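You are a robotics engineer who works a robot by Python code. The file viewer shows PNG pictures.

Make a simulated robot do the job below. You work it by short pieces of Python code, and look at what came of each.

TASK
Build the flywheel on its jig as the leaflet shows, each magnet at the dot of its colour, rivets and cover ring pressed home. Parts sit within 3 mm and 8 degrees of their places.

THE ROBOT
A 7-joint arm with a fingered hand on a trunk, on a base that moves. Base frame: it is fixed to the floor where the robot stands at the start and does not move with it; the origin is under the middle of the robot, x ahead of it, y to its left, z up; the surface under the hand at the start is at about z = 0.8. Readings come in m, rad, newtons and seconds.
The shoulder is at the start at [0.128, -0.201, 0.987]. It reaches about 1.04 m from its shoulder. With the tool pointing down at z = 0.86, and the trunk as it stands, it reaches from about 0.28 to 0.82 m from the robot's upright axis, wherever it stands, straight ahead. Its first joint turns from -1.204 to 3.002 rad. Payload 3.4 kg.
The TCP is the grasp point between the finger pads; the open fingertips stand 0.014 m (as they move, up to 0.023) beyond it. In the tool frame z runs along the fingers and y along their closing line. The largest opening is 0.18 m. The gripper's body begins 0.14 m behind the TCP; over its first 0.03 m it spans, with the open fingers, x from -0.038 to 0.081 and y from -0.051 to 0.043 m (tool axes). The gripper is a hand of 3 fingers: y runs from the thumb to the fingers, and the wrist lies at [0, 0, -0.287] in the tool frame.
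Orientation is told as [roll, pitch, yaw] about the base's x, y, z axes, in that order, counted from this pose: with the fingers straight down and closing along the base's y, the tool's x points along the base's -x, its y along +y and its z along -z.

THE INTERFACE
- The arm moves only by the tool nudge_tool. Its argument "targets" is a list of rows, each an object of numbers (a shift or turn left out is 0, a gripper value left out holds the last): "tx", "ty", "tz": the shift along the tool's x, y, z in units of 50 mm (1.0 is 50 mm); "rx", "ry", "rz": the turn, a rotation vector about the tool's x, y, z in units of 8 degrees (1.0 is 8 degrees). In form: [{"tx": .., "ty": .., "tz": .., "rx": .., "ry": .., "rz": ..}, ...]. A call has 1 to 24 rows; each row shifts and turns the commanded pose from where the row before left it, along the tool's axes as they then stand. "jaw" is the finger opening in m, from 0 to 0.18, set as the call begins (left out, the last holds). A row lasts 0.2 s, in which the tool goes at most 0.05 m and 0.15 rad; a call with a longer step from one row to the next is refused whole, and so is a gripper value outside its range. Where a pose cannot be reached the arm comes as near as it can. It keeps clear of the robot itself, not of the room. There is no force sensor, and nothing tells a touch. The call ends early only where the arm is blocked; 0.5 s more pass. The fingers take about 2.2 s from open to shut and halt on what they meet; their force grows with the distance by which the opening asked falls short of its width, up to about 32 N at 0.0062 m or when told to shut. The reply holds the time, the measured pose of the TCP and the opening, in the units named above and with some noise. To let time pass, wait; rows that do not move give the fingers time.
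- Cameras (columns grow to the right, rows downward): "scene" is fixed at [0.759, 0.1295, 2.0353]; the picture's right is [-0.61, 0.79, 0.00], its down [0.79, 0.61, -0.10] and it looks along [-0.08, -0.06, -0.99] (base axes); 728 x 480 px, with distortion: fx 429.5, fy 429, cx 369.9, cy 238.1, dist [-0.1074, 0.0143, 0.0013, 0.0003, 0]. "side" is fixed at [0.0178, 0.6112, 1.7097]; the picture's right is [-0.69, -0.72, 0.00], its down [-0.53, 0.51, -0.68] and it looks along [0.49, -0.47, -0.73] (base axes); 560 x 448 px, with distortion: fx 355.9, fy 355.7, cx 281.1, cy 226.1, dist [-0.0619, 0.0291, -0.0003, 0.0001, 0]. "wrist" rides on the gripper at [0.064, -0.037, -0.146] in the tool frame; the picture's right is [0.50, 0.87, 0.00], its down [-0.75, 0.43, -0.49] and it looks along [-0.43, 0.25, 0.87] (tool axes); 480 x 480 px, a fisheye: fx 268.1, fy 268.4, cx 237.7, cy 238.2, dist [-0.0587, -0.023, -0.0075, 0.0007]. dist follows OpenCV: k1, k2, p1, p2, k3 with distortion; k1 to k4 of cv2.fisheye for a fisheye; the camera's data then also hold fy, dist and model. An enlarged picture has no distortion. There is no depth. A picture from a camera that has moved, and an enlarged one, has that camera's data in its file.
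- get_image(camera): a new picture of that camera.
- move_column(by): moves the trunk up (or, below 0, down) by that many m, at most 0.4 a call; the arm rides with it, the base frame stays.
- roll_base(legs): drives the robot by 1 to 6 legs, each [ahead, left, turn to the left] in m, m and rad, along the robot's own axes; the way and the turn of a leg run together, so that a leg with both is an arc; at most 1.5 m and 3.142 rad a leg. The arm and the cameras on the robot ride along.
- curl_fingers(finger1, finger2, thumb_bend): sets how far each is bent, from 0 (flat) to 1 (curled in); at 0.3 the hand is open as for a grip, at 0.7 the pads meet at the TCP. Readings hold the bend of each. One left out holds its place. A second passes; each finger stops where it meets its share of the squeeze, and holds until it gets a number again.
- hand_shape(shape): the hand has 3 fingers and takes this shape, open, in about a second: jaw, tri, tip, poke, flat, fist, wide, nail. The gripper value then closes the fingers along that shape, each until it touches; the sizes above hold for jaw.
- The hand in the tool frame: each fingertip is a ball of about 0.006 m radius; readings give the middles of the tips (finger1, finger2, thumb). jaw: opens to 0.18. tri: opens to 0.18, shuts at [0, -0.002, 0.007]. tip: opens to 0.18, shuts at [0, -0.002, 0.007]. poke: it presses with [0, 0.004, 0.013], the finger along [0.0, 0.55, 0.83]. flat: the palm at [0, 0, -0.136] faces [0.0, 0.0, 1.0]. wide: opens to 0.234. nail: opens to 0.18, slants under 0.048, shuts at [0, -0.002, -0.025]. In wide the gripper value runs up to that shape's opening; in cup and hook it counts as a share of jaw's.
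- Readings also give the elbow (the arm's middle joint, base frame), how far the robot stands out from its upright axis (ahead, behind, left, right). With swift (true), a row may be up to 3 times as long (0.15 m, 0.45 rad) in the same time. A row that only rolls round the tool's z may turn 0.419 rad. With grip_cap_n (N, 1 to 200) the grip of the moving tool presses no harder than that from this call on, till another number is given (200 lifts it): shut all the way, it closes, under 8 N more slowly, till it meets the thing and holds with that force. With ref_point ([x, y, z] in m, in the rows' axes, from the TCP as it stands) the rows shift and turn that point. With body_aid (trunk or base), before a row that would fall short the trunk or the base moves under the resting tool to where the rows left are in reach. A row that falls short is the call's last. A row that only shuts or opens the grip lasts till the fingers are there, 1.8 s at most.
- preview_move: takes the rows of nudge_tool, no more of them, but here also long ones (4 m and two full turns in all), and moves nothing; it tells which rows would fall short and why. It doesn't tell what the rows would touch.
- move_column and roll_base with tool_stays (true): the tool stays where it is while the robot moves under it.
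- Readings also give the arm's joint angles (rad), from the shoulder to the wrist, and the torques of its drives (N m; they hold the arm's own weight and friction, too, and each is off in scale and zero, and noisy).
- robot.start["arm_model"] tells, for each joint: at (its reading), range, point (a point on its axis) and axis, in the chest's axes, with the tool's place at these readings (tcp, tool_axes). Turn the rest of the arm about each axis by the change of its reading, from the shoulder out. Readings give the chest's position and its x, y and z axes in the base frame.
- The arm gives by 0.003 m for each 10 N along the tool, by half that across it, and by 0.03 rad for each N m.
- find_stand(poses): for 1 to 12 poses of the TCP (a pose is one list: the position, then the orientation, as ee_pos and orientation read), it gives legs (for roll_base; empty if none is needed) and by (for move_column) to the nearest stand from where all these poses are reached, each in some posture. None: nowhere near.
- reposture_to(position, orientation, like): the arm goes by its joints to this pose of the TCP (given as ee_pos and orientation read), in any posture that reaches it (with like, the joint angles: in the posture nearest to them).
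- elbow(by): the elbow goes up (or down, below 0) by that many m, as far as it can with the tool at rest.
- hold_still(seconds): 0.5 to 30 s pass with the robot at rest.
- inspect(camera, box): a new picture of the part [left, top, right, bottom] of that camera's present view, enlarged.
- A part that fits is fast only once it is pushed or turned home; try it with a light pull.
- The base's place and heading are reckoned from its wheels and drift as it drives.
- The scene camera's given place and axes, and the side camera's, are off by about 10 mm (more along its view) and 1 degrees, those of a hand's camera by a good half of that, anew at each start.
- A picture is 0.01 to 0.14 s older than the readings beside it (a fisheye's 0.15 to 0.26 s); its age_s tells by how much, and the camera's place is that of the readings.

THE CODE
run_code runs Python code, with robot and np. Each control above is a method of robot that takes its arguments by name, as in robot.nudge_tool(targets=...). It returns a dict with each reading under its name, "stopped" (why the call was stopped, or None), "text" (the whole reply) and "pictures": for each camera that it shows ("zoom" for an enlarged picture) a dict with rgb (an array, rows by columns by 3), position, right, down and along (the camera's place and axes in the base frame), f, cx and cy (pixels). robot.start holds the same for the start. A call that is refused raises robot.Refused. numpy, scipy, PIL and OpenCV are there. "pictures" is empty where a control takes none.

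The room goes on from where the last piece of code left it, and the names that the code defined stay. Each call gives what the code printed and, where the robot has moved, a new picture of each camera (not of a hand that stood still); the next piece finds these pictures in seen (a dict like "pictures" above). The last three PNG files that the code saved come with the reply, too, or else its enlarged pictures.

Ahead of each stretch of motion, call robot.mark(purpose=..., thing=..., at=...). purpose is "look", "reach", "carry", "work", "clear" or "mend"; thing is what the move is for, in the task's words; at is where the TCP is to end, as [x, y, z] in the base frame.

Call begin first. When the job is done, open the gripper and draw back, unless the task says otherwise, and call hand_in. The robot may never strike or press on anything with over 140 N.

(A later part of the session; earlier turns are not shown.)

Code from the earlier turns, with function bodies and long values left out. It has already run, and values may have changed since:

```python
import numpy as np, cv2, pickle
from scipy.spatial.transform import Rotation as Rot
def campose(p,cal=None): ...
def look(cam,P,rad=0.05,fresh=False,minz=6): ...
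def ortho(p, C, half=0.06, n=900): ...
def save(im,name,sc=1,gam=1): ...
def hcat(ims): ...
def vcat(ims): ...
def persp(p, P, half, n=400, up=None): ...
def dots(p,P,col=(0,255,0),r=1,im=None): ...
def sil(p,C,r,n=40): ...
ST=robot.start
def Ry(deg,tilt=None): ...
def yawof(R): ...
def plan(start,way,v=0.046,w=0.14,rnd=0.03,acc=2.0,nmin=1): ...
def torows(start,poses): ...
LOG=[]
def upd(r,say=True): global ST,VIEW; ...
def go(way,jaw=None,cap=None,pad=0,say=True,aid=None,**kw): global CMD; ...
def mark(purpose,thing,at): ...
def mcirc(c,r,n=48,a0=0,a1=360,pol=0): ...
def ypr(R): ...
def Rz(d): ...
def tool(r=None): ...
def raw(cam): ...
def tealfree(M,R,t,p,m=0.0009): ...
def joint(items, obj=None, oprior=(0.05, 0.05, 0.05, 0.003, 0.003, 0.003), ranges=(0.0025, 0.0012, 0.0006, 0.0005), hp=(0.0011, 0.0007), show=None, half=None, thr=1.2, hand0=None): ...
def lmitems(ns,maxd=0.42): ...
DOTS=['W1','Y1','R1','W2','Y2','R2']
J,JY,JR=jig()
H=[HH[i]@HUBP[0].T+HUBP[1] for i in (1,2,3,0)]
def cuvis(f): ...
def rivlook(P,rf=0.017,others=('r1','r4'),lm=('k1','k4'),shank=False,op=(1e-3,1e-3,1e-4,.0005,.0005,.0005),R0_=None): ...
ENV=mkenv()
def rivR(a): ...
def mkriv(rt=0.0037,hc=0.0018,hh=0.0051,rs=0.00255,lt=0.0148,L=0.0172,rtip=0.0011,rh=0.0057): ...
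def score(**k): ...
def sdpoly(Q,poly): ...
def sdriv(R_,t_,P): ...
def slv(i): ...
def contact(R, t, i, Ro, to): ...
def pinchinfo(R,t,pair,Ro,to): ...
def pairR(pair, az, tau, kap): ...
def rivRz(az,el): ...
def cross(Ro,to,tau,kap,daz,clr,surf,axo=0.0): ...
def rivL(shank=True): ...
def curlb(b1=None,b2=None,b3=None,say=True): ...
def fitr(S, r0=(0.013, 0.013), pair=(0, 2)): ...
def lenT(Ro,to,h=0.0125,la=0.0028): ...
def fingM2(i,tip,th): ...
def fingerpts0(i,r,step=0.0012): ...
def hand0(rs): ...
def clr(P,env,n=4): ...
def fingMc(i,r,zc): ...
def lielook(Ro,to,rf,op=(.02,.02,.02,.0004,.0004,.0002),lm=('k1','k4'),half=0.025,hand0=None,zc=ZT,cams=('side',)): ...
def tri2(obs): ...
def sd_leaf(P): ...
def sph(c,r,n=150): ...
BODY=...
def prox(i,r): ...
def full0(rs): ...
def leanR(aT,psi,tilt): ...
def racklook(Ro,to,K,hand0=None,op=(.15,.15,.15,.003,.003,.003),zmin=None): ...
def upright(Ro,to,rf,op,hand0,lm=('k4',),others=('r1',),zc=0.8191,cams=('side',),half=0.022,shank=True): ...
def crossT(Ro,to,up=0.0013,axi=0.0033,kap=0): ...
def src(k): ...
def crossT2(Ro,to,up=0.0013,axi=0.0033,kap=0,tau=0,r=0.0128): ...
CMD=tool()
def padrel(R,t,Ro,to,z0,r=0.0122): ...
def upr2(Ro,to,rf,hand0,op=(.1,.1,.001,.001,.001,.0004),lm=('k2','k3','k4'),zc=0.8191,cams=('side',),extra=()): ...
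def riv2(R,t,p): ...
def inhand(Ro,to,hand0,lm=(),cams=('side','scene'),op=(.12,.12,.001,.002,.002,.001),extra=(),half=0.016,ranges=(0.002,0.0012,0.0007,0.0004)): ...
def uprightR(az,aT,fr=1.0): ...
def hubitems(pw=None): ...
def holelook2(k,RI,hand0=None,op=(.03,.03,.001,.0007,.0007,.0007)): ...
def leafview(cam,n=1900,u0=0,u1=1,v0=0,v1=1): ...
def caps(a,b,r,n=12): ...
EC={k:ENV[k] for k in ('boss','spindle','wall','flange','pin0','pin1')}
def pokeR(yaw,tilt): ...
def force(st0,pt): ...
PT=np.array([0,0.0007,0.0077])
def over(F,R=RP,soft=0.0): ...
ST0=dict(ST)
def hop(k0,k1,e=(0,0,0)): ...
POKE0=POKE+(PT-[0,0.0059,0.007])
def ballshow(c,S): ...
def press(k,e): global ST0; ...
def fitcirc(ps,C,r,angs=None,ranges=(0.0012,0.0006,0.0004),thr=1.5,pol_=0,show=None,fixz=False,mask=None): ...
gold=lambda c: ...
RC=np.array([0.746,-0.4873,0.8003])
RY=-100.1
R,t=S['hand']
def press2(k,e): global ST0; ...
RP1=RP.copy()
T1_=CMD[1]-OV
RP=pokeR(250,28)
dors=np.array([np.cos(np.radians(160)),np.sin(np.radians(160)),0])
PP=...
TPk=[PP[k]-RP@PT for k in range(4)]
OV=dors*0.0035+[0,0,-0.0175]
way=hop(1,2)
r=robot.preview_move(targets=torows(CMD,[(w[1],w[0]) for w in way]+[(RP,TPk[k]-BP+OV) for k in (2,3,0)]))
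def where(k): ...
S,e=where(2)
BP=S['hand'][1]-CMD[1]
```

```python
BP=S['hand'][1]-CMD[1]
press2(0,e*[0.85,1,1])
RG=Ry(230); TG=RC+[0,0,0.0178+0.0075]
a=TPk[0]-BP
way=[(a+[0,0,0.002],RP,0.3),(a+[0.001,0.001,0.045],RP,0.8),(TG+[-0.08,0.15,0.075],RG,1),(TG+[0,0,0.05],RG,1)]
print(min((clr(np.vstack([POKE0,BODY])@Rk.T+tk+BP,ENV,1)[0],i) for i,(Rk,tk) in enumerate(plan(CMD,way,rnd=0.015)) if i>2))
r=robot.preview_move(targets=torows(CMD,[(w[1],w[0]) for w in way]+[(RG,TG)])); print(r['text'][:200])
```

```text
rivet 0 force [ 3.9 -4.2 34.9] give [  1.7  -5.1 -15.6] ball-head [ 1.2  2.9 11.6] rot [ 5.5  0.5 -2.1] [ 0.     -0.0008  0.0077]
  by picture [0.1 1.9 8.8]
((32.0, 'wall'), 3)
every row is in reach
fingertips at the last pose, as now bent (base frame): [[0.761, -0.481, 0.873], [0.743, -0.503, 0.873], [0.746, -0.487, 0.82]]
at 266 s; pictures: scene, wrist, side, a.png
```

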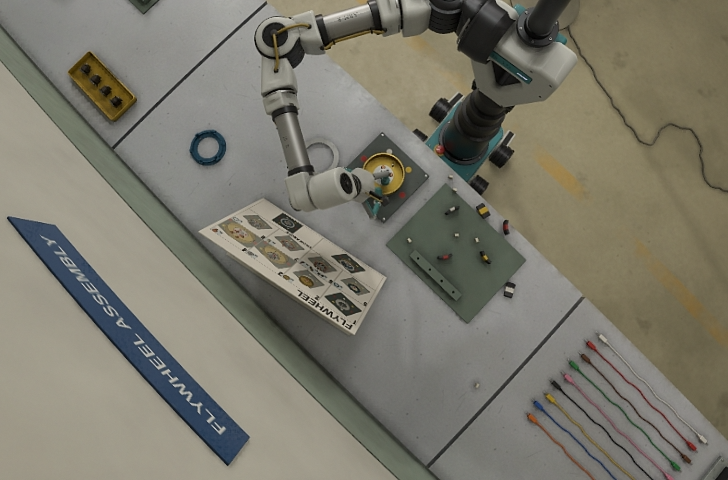

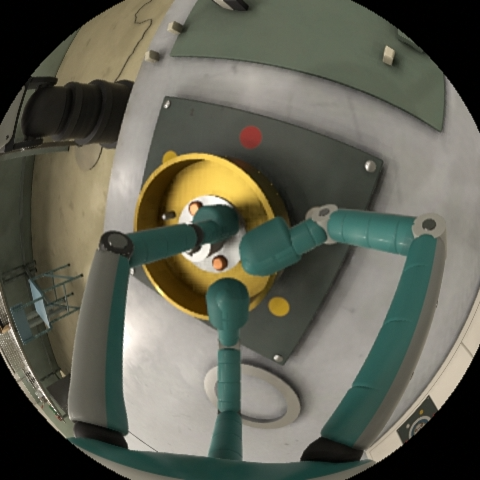

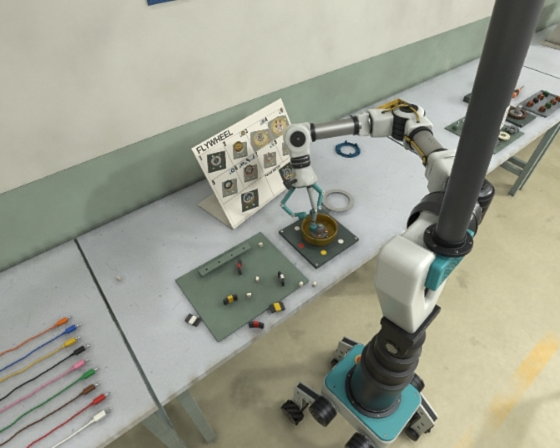

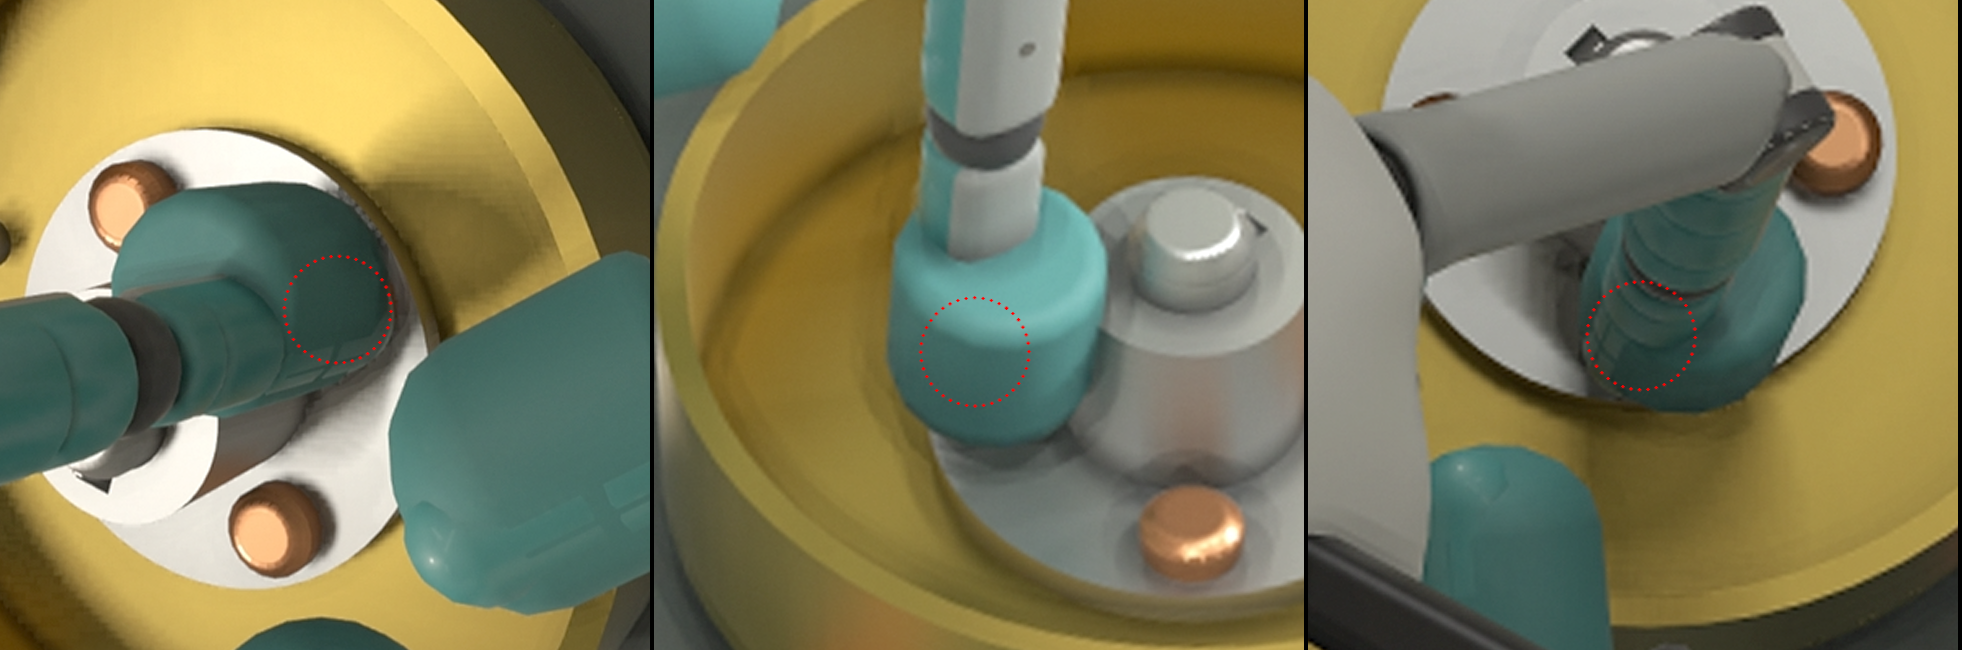

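```python
mark('reach','blue ring',TG)
go(way,rnd=0.015,say=False)
upd(robot.hand_shape(shape='jaw'))
raw('wrist'); pw=look('wrist',RC,0.062)
save(hcat([ortho(pw,RC+[0,0,0.002],0.06,1000),persp(pw,RC+[0,0,0.005],0.06,950)]),'a.png',gam=0.55)
save(hcat([persp(look('side',RC,0.062),RC+[0,0,0.008],0.06,1200,up=[0,0,1])]),'b.png',gam=0.55)
```

```text
t=270.3 pos [ 0.7466 -0.4867  0.8752] yaw -129.95 | err mm [ 0.6  0.6 -0.4] mrad [3.5 1.  0.9] w 0.1789 stop None
   q [1.805, 1.016, -1.644, 0.77, -1.546, 1.609, -2.693] tips [[81.7, 47.8, 8.3], [-82.4, 46.3, 8.0], [0.3, -93.7, 8.1]] bend [0.31, 0.31, 0.3]
at 270 s; pictures: scene, wrist, side, a.png, b.png
```

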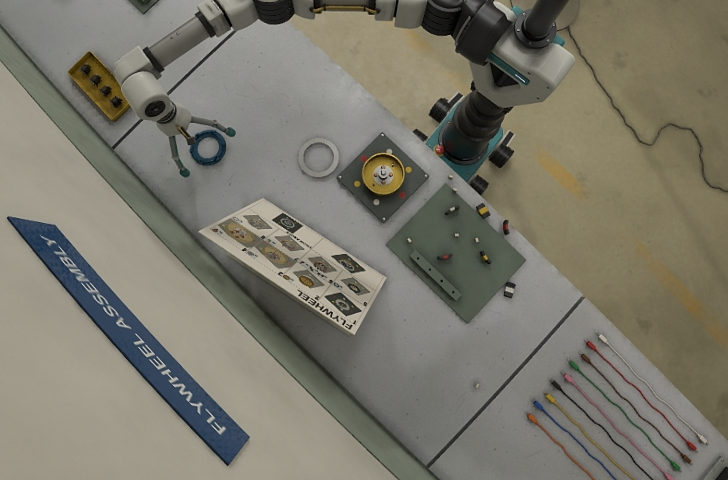

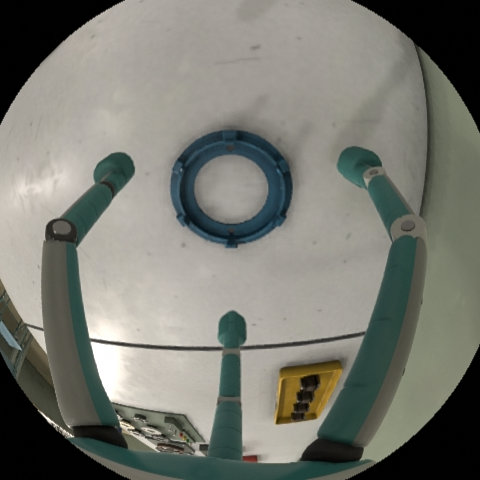

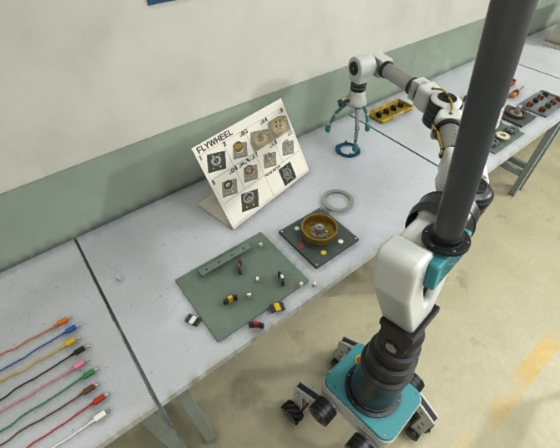

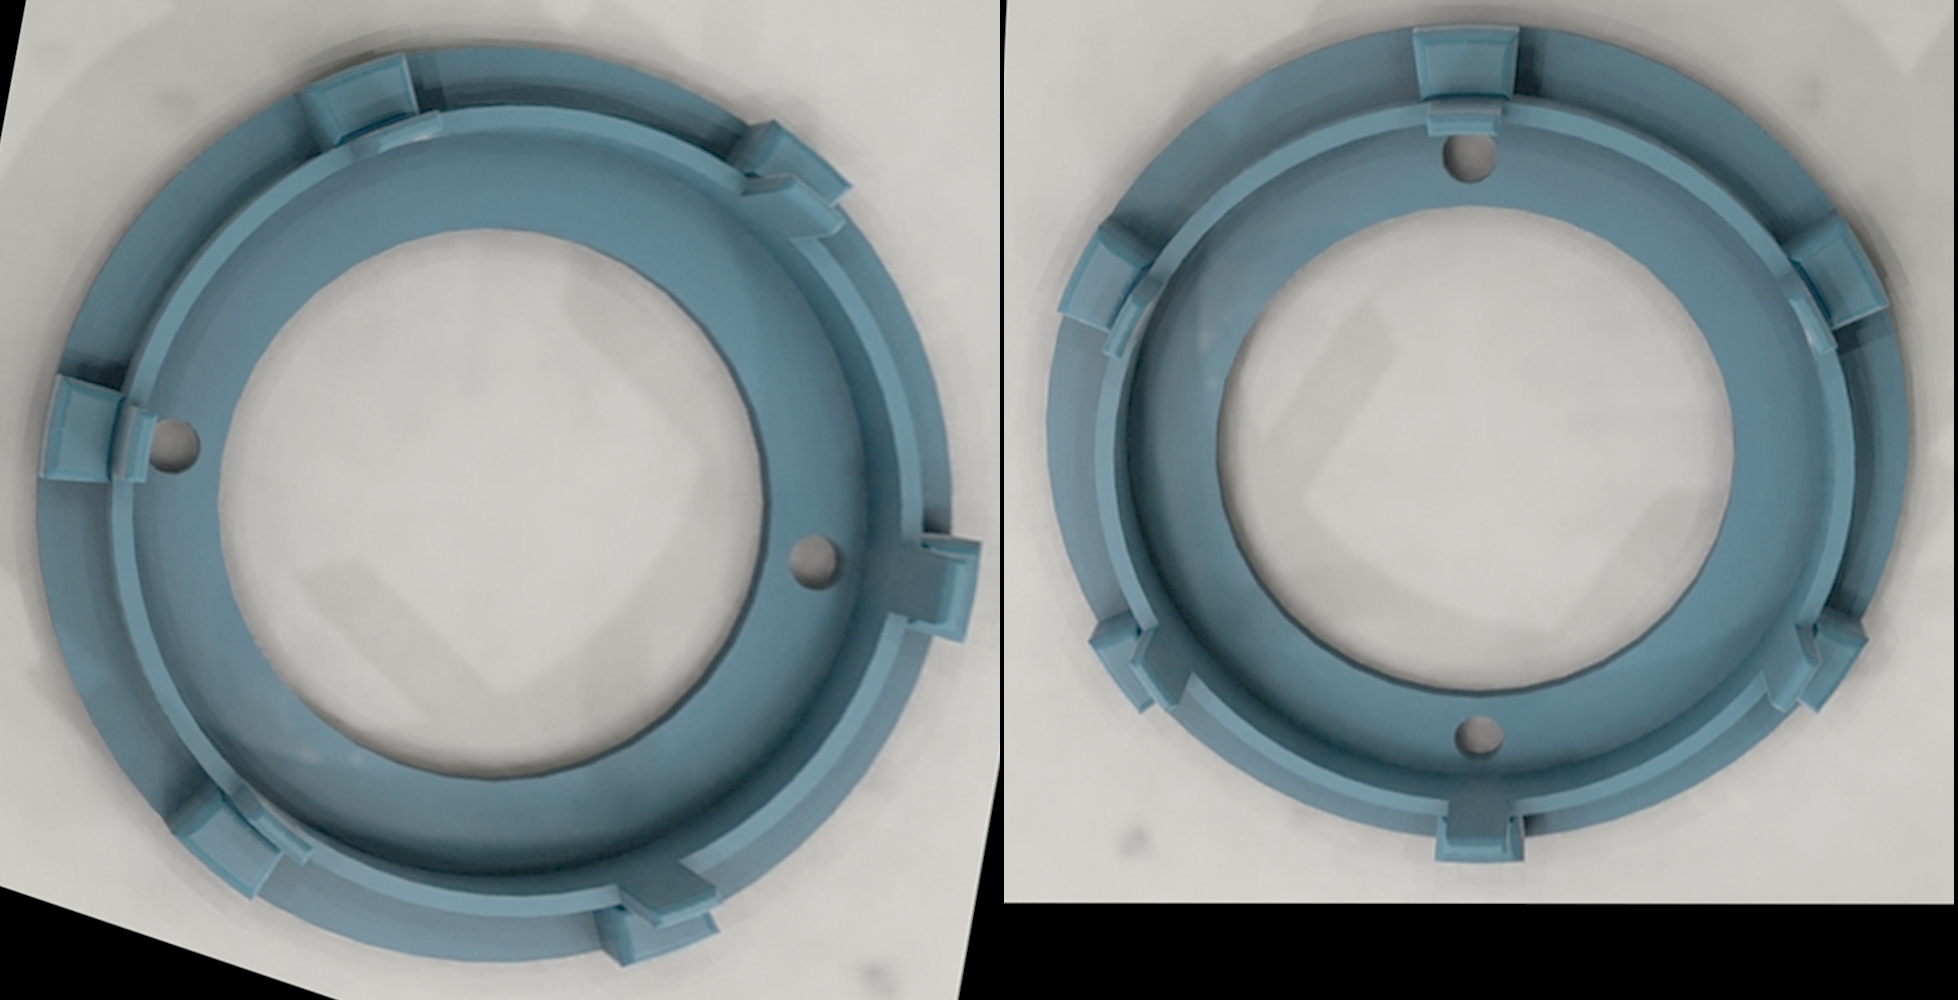

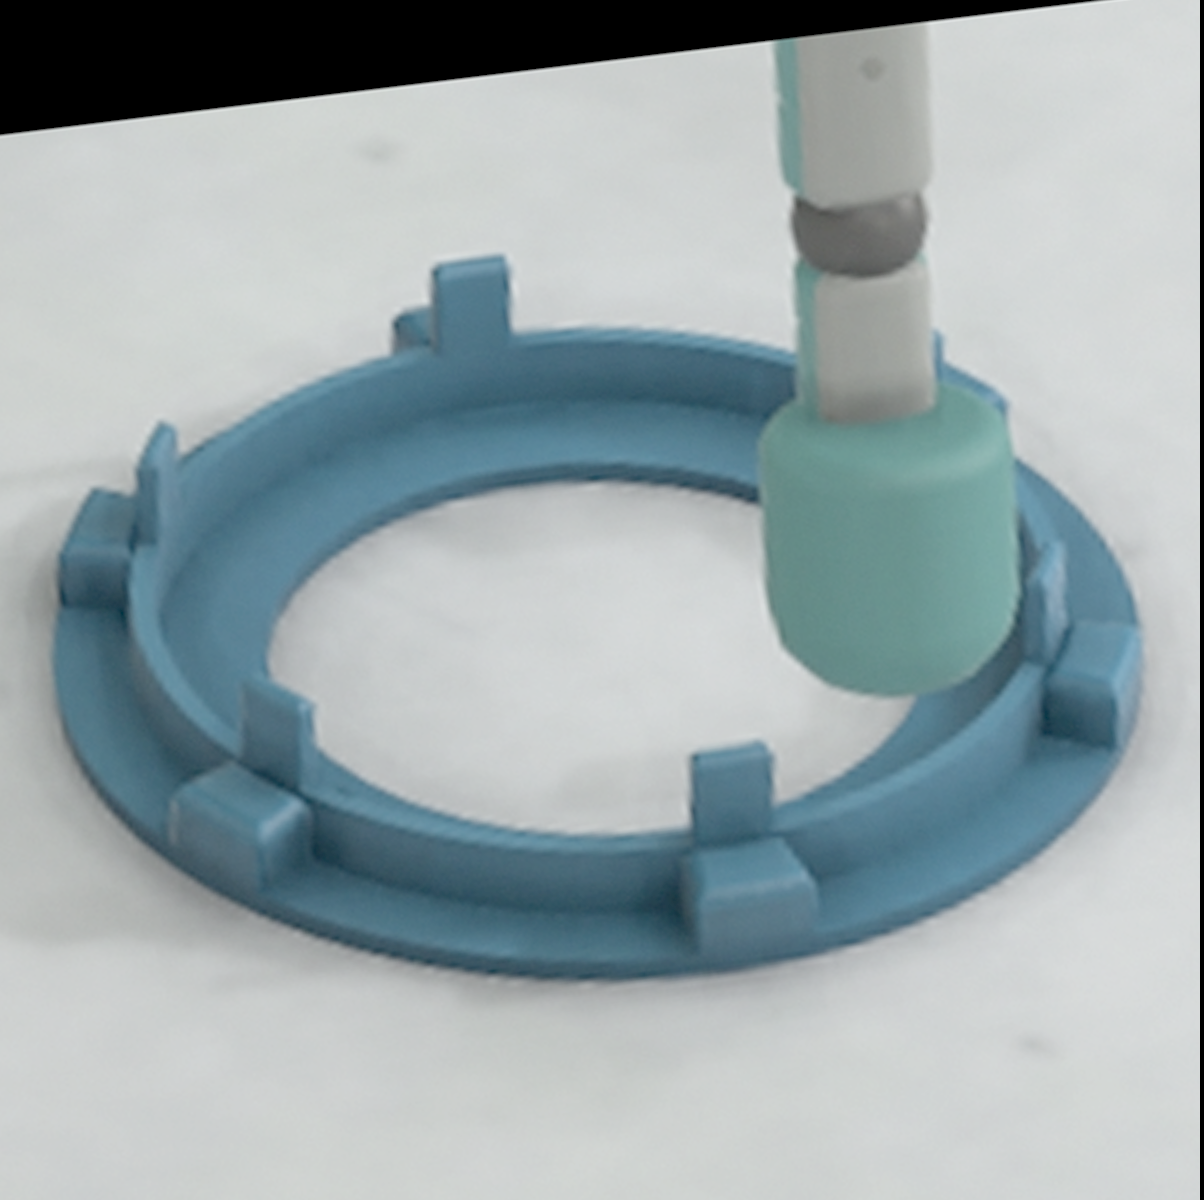

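```python
def wallsil(c,r,z0,z1,inner,R,t,p,n=72,keep=None):
    M=mcirc([c[0],c[1],0],r,n); cam=R.T@(campose(p)[1]-t); U=(M[:,:2]-np.array(c[:2]))/r*(-1 if inner else 1)
    face=((cam[:2]-M[:,:2])*U).sum(1)>0; M[:,2]=np.where(face,z0,z1)
    return M if keep is None else M[keep(np.degrees(np.arctan2(M[:,1]-c[1],M[:,0]-c[0])))]
RGP=dict(ro=0.0547,ri=0.0326,w0=0.0445,w1=0.0469,hw=0.0098,hb=0.002,rh=0.0031)
def ringM(parts='oihw'):
    def f(R,t,p):
        g=RGP; off=lambda a:np.abs((a+30)%60-30)>13; L=[]
        if 'o' in parts: L.append(wallsil((0,0),g['ro'],0,g['hb'],False,R,t,p,120,off))
        if 'i' in parts: L.append(wallsil((0,0),g['ri'],0,g['hb'],True,R,t,p,72))
        if 'h' in parts: L+=[wallsil((s*0.039,0),g['rh'],0,g['hb'],True,R,t,p,24) for s in (1,-1)]
        if 'w' in parts:
            for r in (g['w0'],g['w1']): M=mcirc([0,0,g['hw']],r,90); L.append(M[off(np.degrees(np.arctan2(M[:,1],M[:,0])))])
        return tealfree(np.vstack(L),R,t,p,0.002)
    return f
def tealmask(p):
    f=cv2.GaussianBlur(p['rgb'].astype(np.float32),(0,0),1.0); k=((f[...,1]-f[...,0])/(f[...,1]+1)>0.27)&((f[...,2]-f[...,1])/(f[...,1]+1)<0.06)&(f[...,1]>25); return k
sh=[]; ps=look('scene',RC,0.062); pd=look('side',RC,0.062)
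S=joint([(pw,ringM('o'),'obj'),(pw,ringM('i'),'obj'),(pw,ringM('h'),'obj'),(pw,ringM('w'),'obj'),(ps,ringM('oih'),'obj',0.0003),(pd,ringM('oi'),'obj',0.0003)],(Rz(RY),RC),oprior=(.002,.002,.03,.002,.002,.0005),hp=(0.002,0.001),show=sh,half=0.06)
R,t=S['hand']; Ro,to=S['obj']; print(S['fit'],np.round(S['dh']*1000,1)); print(to,ypr(Ro),'hand',t,yawof(R),'bias',t-CMD[1])
pw['adj']=S['adj']
for r,z in ((0.0445,0.0098),(0.0469,0.0098)): fitcirc([pw,ps],to+[0,0,z],r,angs=[[a for a in range(0,360,2) if abs((a-RY+30)%60-30)>13]]*2,ranges=(0.0008,0.0005))
save(hcat([cv2.resize(s,(640,640)) for s in sh]),'a.png',gam=0.6)
```

```text
[(66, 0.05), (72, 0.36), (48, 0.2), (96, 0.1), (178, 0.19), (119, 0.09)] [-0.6 -1.1 -0.4  0.5 -0.5 -0.2]
[ 0.7461 -0.487   0.8007] yaw -99.97 tilt(x,y) -0.02 0.09 hand [ 0.747  -0.4888  0.8744] -129.93481830796622 bias [ 0.001  -0.0015 -0.0012]
[ 746.1  -486.94  810.44   44.43] [(102, 0.03), (97, 0.06)]
[ 746.11 -486.91  810.53   46.78] [(102, 0.03), (96, 0.07)]
at 270 s; pictures: a.png
```

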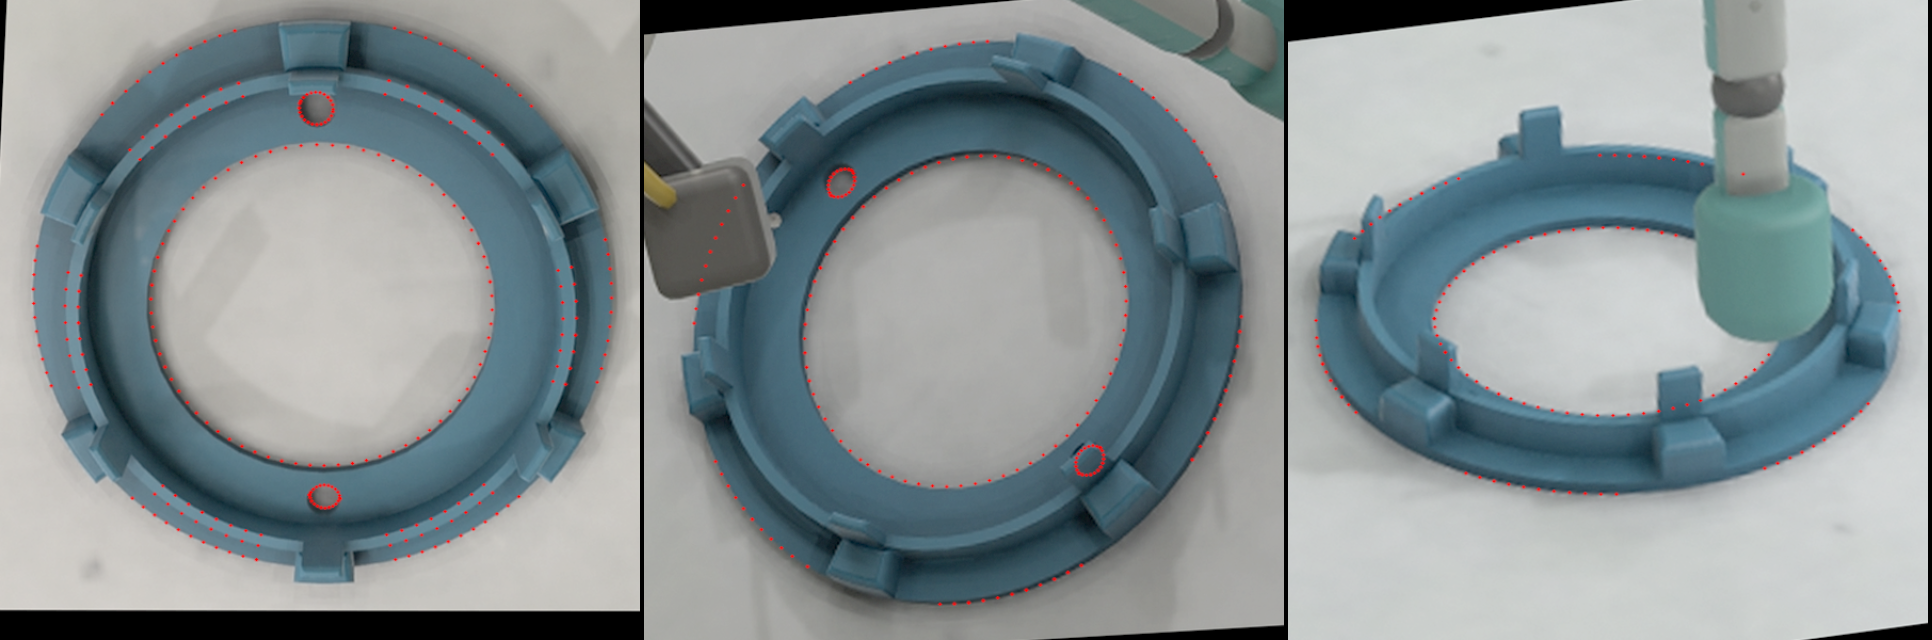

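```python
RGP.update(ri=0.03295,w0=0.04443,w1=0.0468,rh=0.0033)
BP=t-CMD[1]; RC=to.copy(); RRo=Ro.copy(); TG=RC+[0,0,0.0178+0.0076]
mark('reach','blue ring',TG)
go([(TG-BP+[0,0,0.016],CMD[0],0.25),(TG-BP,CMD[0],0.14)],jaw=0.108,cap=9,pad=2)
def ringlook(Ro,to,hand0,op,cams=('scene','side'),extra=(),half=0.062,ranges=(0.0025,0.0012,0.0006,0.0005)):
    raw('wrist'); pw=look('wrist',to,0.064); sh=[]
    items=[(pw,ringM(k),'obj') for k in 'oihw']+[(look(c,to,0.064),ringM('oi'),'obj',0.0003) for c in cams]
    S=joint(items+list(extra),(Ro,to),oprior=op,hp=(0.002,0.001),show=sh,half=half,hand0=hand0,ranges=ranges)
    R,t=S['hand']; R_,t_=S['obj']; print(S['fit'],np.round(S['dh']*1000,1)); S['RI']=(R.T@R_,R.T@(t_-t))
    print('ring',t_,ypr(R_),'| hand',t,'%.2f'%yawof(R),'bias',t-CMD[1],'in tool',S['RI'][1])
    save(hcat([cv2.resize(s,(640,640)) for s in sh[:3]]),'a.png',gam=0.6); return S
S=ringlook(RRo,RC,CMD[1]+BP,(.002,.002,.005,.0005,.0005,.0003))
R,t=S['hand']; Ro,to=S['obj']; tp=np.array(ST['fingertips'])@R.T+t
for b in (tp-to)@Ro: print('r %.1f ang %.1f h %.1f'%(np.hypot(b[0],b[1])*1000,np.degrees(np.arctan2(b[1],b[0])),b[2]*1000))
```

```text
t=272.8 pos [ 0.7447 -0.486   0.8292] yaw -129.89 | err mm [-0.4 -0.5  1.8] mrad [ 0.8 -0.6  1.9] w 0.1074 stop None
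   q [1.719, 1.028, -1.637, 0.791, -1.531, 1.531, -2.681] tips [[52.3, 30.0, 7.0], [-51.9, 30.0, 6.6], [-0.7, -60.5, 7.0]] bend [0.46, 0.46, 0.46]
[(66, 0.04), (72, 0.06), (48, 0.12), (96, 0.05), (123, 0.06), (111, 0.11)] [-0.1 -0.4  0.5  0.7 -1.2 -1.7]
ring [ 0.7461 -0.4869  0.8007] yaw -100.14 tilt(x,y) 0.00 0.08 | hand [ 0.7456 -0.4877  0.8262] -129.86 bias [ 0.0005 -0.0022 -0.0012] in tool [ 0.0008 -0.0001  0.0255]
r 59.6 ang 119.9 h 18.6
r 60.8 ang 0.0 h 18.7
r 60.4 ang -118.2 h 18.5
at 273 s; pictures: scene, wrist, side, a.png
```

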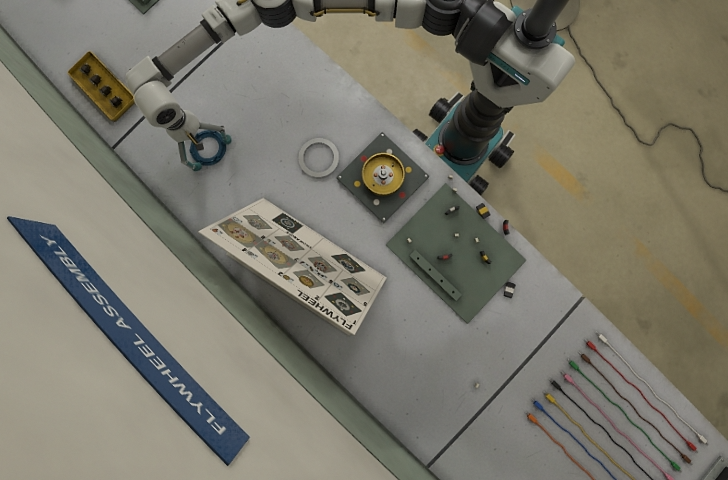

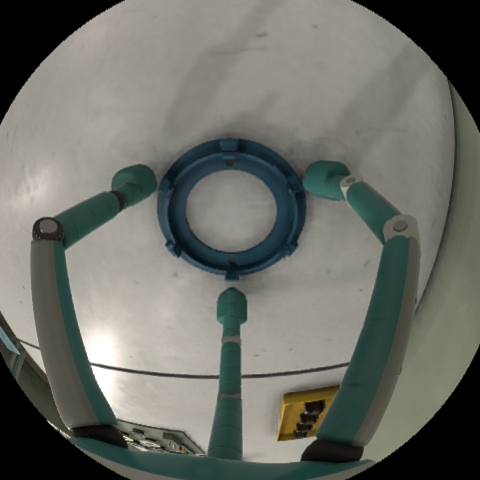

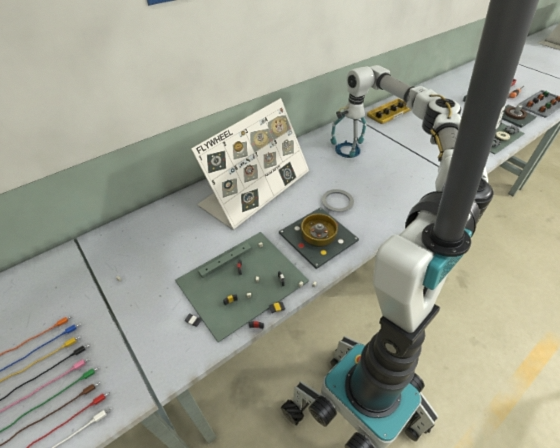

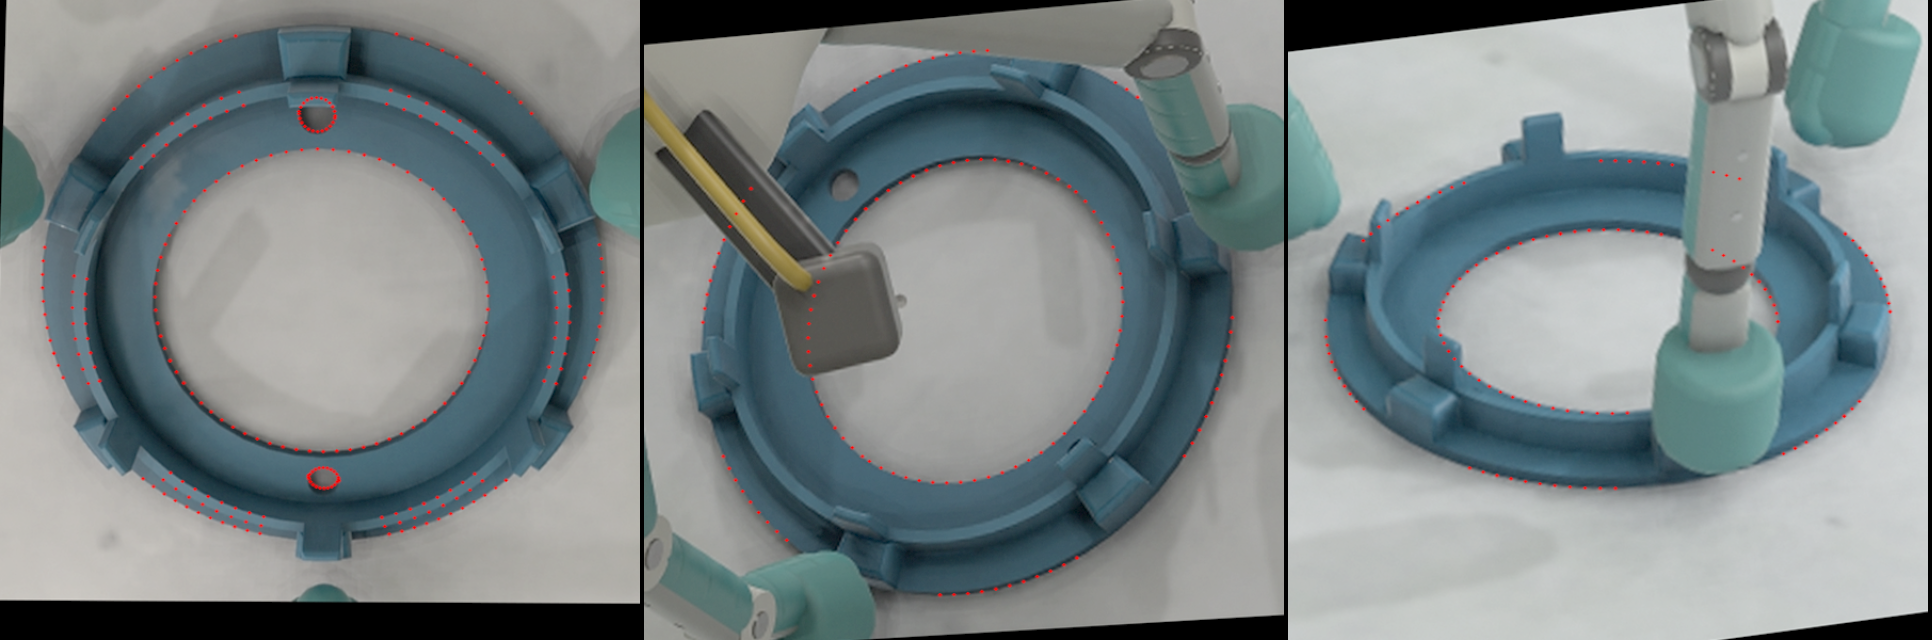

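```python
BP=t-CMD[1]
go([(CMD[1]+[0.0003,0.0005,-0.0009],CMD[0],0.1)],say=False) if False else None
r=robot.nudge_tool(targets=torows(CMD,[(CMD[0],CMD[1]+[0.0003,0.0005,-0.0009])]*6),jaw=0.080,grip_cap_n=9); CMD=(CMD[0],CMD[1]+[0.0003,0.0005,-0.0009]); upd(r)
print(np.round(np.hypot(*np.array(ST['fingertips'])[:,:2].T)*1000,1))
S=ringlook(Ro,to,CMD[1]+BP,(.004,.004,.01,.001,.001,.0003))
```

```text
t=274.1 pos [ 0.7449 -0.4856  0.8294] yaw -129.89 | err mm [-0.5 -0.6  2.9] mrad [ 0.8 -0.6  1.9] w 0.0873 stop None
   q [1.719, 1.026, -1.637, 0.789, -1.531, 1.531, -2.683] tips [[44.1, 26.4, 6.8], [-43.3, 24.8, 7.0], [0.2, -49.5, 6.1]] bend [0.5, 0.5, 0.51]
[51.4 49.9 49.5]
[(59, 0.04), (72, 0.06), (48, 0.11), (95, 0.05), (118, 0.06), (113, 0.09)] [ 0.2 -0.2  0.  -0.1 -0.9 -0.6]
ring [ 0.7461 -0.4869  0.8006] yaw -100.18 tilt(x,y) 0.05 0.06 | hand [ 0.7449 -0.487   0.8275] -129.89 bias [-0.0004 -0.002   0.001 ] in tool [0.0007 0.0008 0.0269]
at 274 s; pictures: scene, wrist, side, a.png
```

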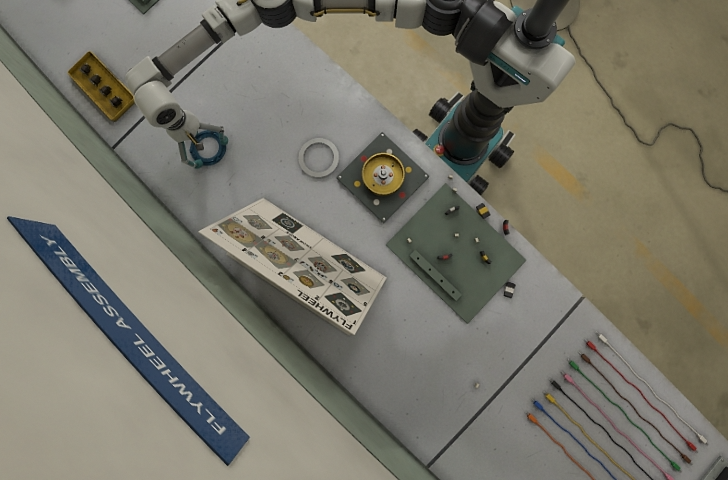

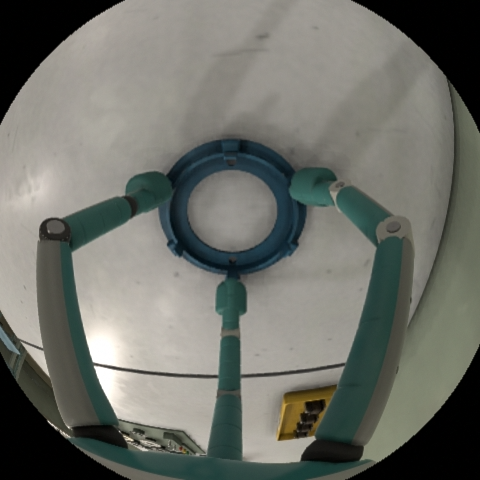

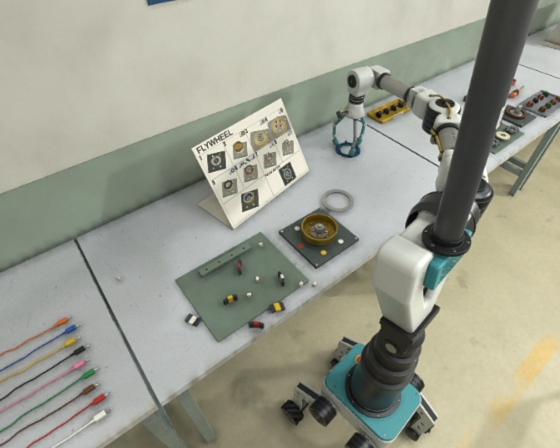

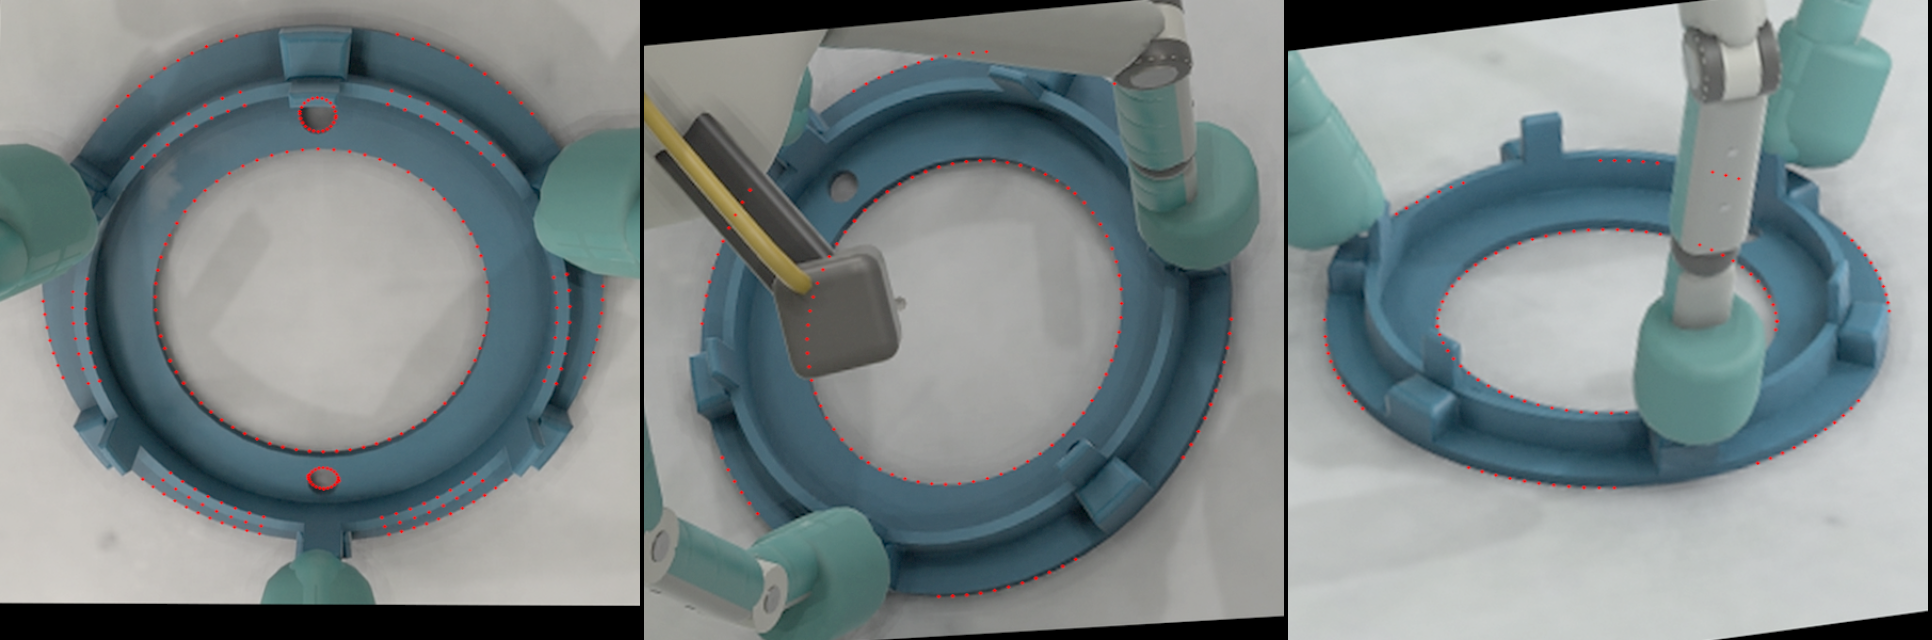

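```python
print(LOG[-2][0]['joint torques'],ST['joint torques'],force(LOG[-2][0],np.array([0,0,0.007])))
R,t=S['hand']; Ro,to=S['obj']; ims=[]
for i in range(3):
    b=t+R@np.array(ST['fingertips'][i]); q_=(b-to)@Ro; print('r %.1f ang %.1f h %.1f'%(np.hypot(q_[0],q_[1])*1000,np.degrees(np.arctan2(q_[1],q_[0])),q_[2]*1000))
    for cam in ('side','wrist'):
        p=look(cam,b,0.03); p['adj']=S['adj'] if cam=='wrist' else None; q=persp(p,b-[0,0,0.003],0.022,640,up=[0,0,1] if cam=='side' else None); ims.append(dots(q,sil(q,b,0.006),(255,0,0)))
save(vcat([hcat(ims[0::2]),hcat(ims[1::2])]),'a.png',gam=0.55)
```

```text
[21.56, -0.62, 7.7, 0.28, 0.81, 0.28, 0.13] [19.56, -0.88, 6.31, 0.38, 0.77, 0.03, 0.17] (array([-0.6626, -0.0468,  4.0456]), array([-2. , -0.3, -1.4,  0.1, -0. , -0.2,  0. ]))
r 50.3 ang 119.7 h 20.2
r 50.2 ang -1.2 h 19.7
r 50.3 ang -119.0 h 20.8
at 274 s; pictures: a.png
```

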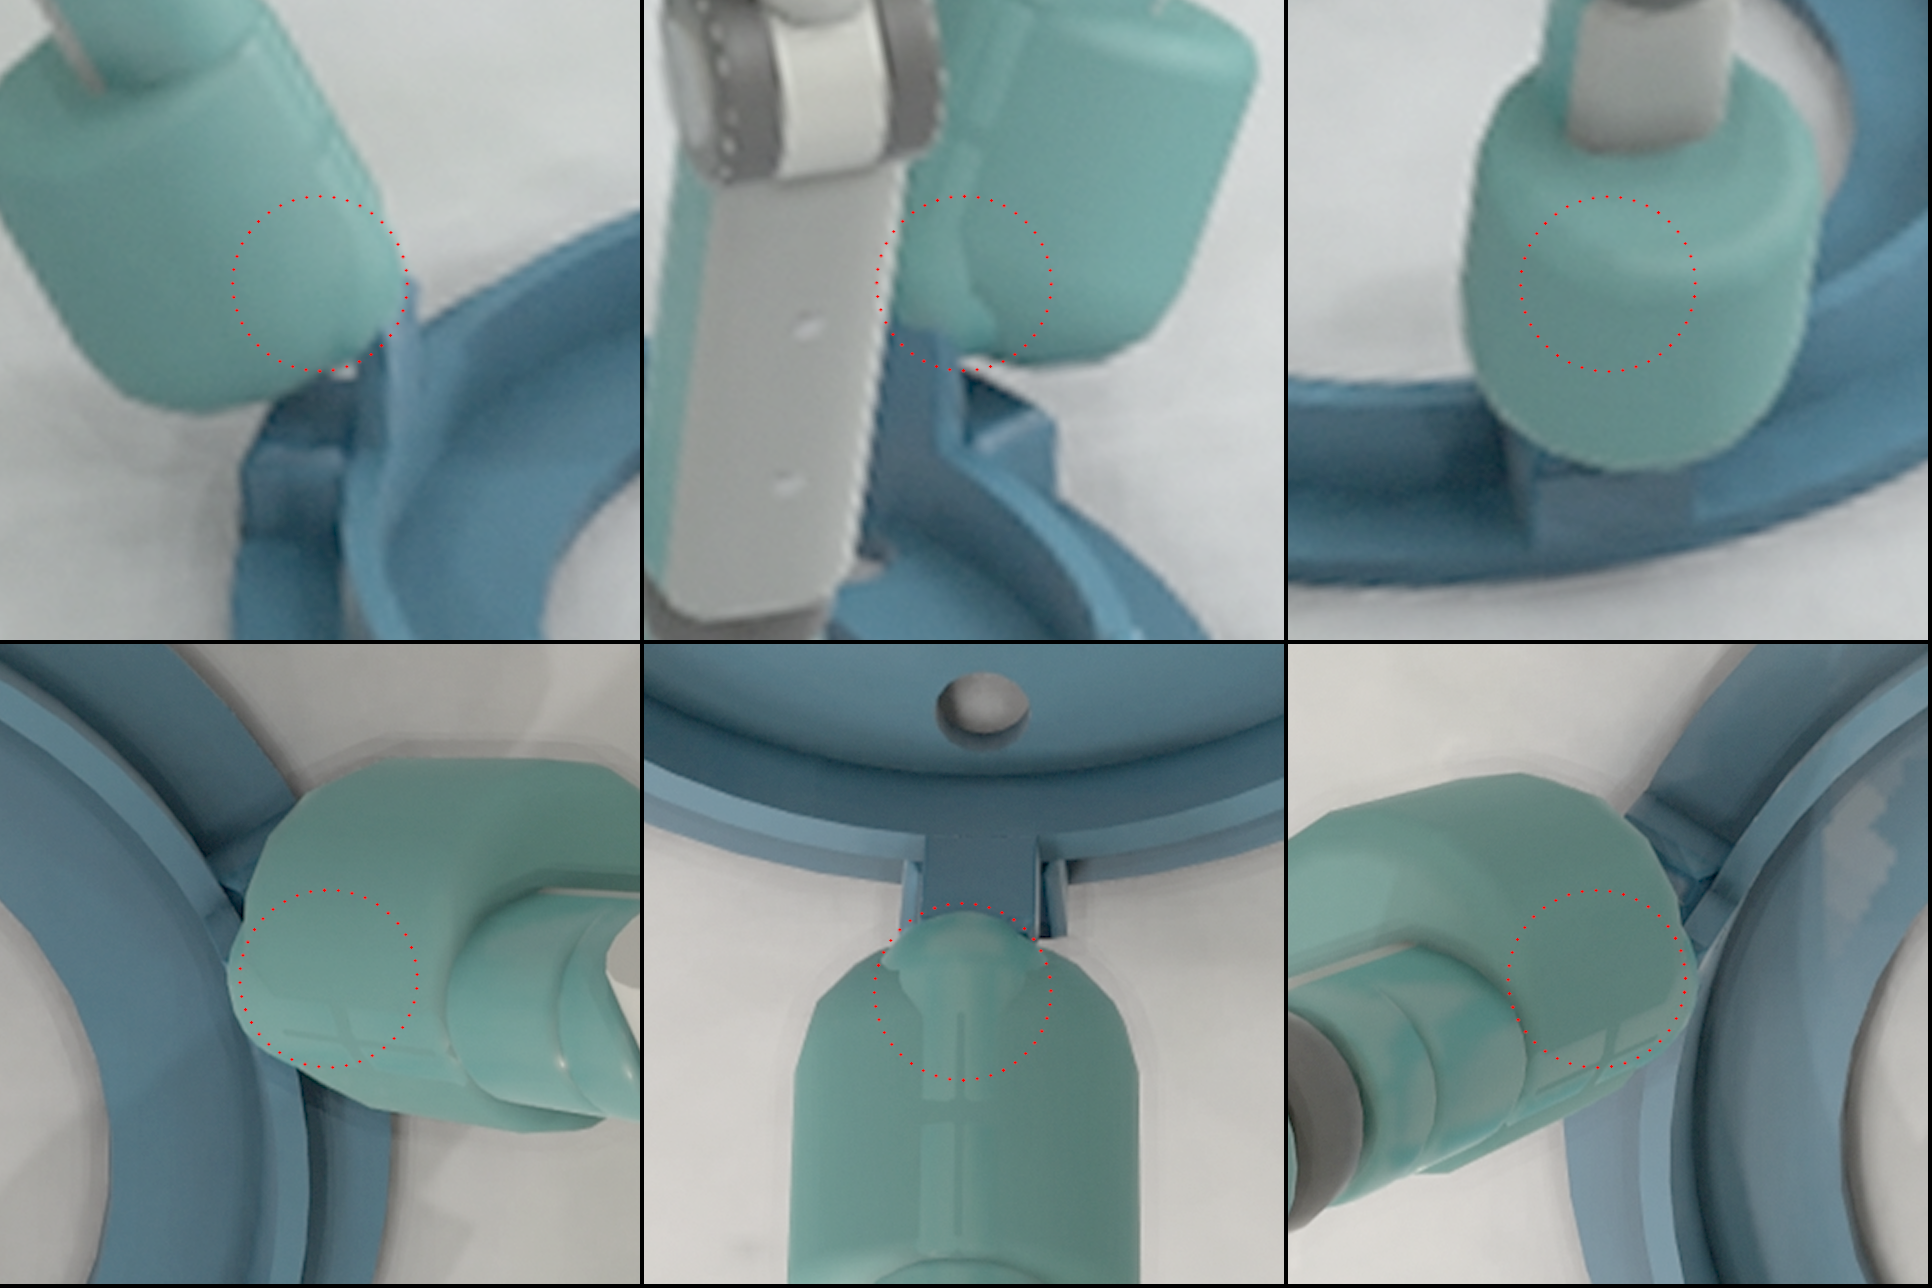

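```python
mark('mend','blue ring',TG-[0,0,0.001])
p1=CMD[1]+[0.0002,0.0003,-0.0016]
r=robot.nudge_tool(targets=torows(CMD,[(CMD[0],CMD[1]),(CMD[0],CMD[1])]+[(CMD[0],p1)]*3),jaw=0.099); CMD=(CMD[0],p1); upd(r)
S=ringlook(Ro,to,CMD[1]+BP,(.004,.004,.01,.001,.001,.0003))
def ringtips(S):
    R,t=S['hand']; Ro,to=S['obj']; tp=np.array(ST['fingertips'])@R.T+t
    print(['r %.1f ang %.1f h %.1f'%(np.hypot(b[0],b[1])*1000,np.degrees(np.arctan2(b[1],b[0])),b[2]*1000) for b in (tp-to)@Ro],ST['joint torques'])
ringtips(S)
```

```text
t=276.1 pos [ 0.7444 -0.4846  0.8269] yaw -129.89 | err mm [-1.2  0.1  2. ] mrad [1.4 0.1 1.9] w 0.0987 stop None
   q [1.716, 1.026, -1.637, 0.791, -1.531, 1.527, -2.681] tips [[47.7, 28.0, 7.1], [-48.2, 27.5, 7.5], [0.2, -55.5, 6.5]] bend [0.48, 0.48, 0.48]
[(64, 0.04), (72, 0.06), (48, 0.14), (96, 0.05), (122, 0.06), (116, 0.1)] [-0.1 -0.3 -0.   0.2 -2.  -0.6]
ring [ 0.7461 -0.4869  0.8006] yaw -100.14 tilt(x,y) 0.08 0.06 | hand [ 0.7451 -0.4869  0.8255] -129.88 bias [-0.0005 -0.0022  0.0007] in tool [0.0006 0.0008 0.0249]
['r 54.3 ang 120.2 h 17.9', 'r 55.7 ang -1.1 h 17.2', 'r 56.3 ang -119.3 h 18.5'] [20.77, -1.38, 7.37, -0.33, 0.9, 0.06, 0.07]
at 276 s; pictures: scene, wrist, side, a.png
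```

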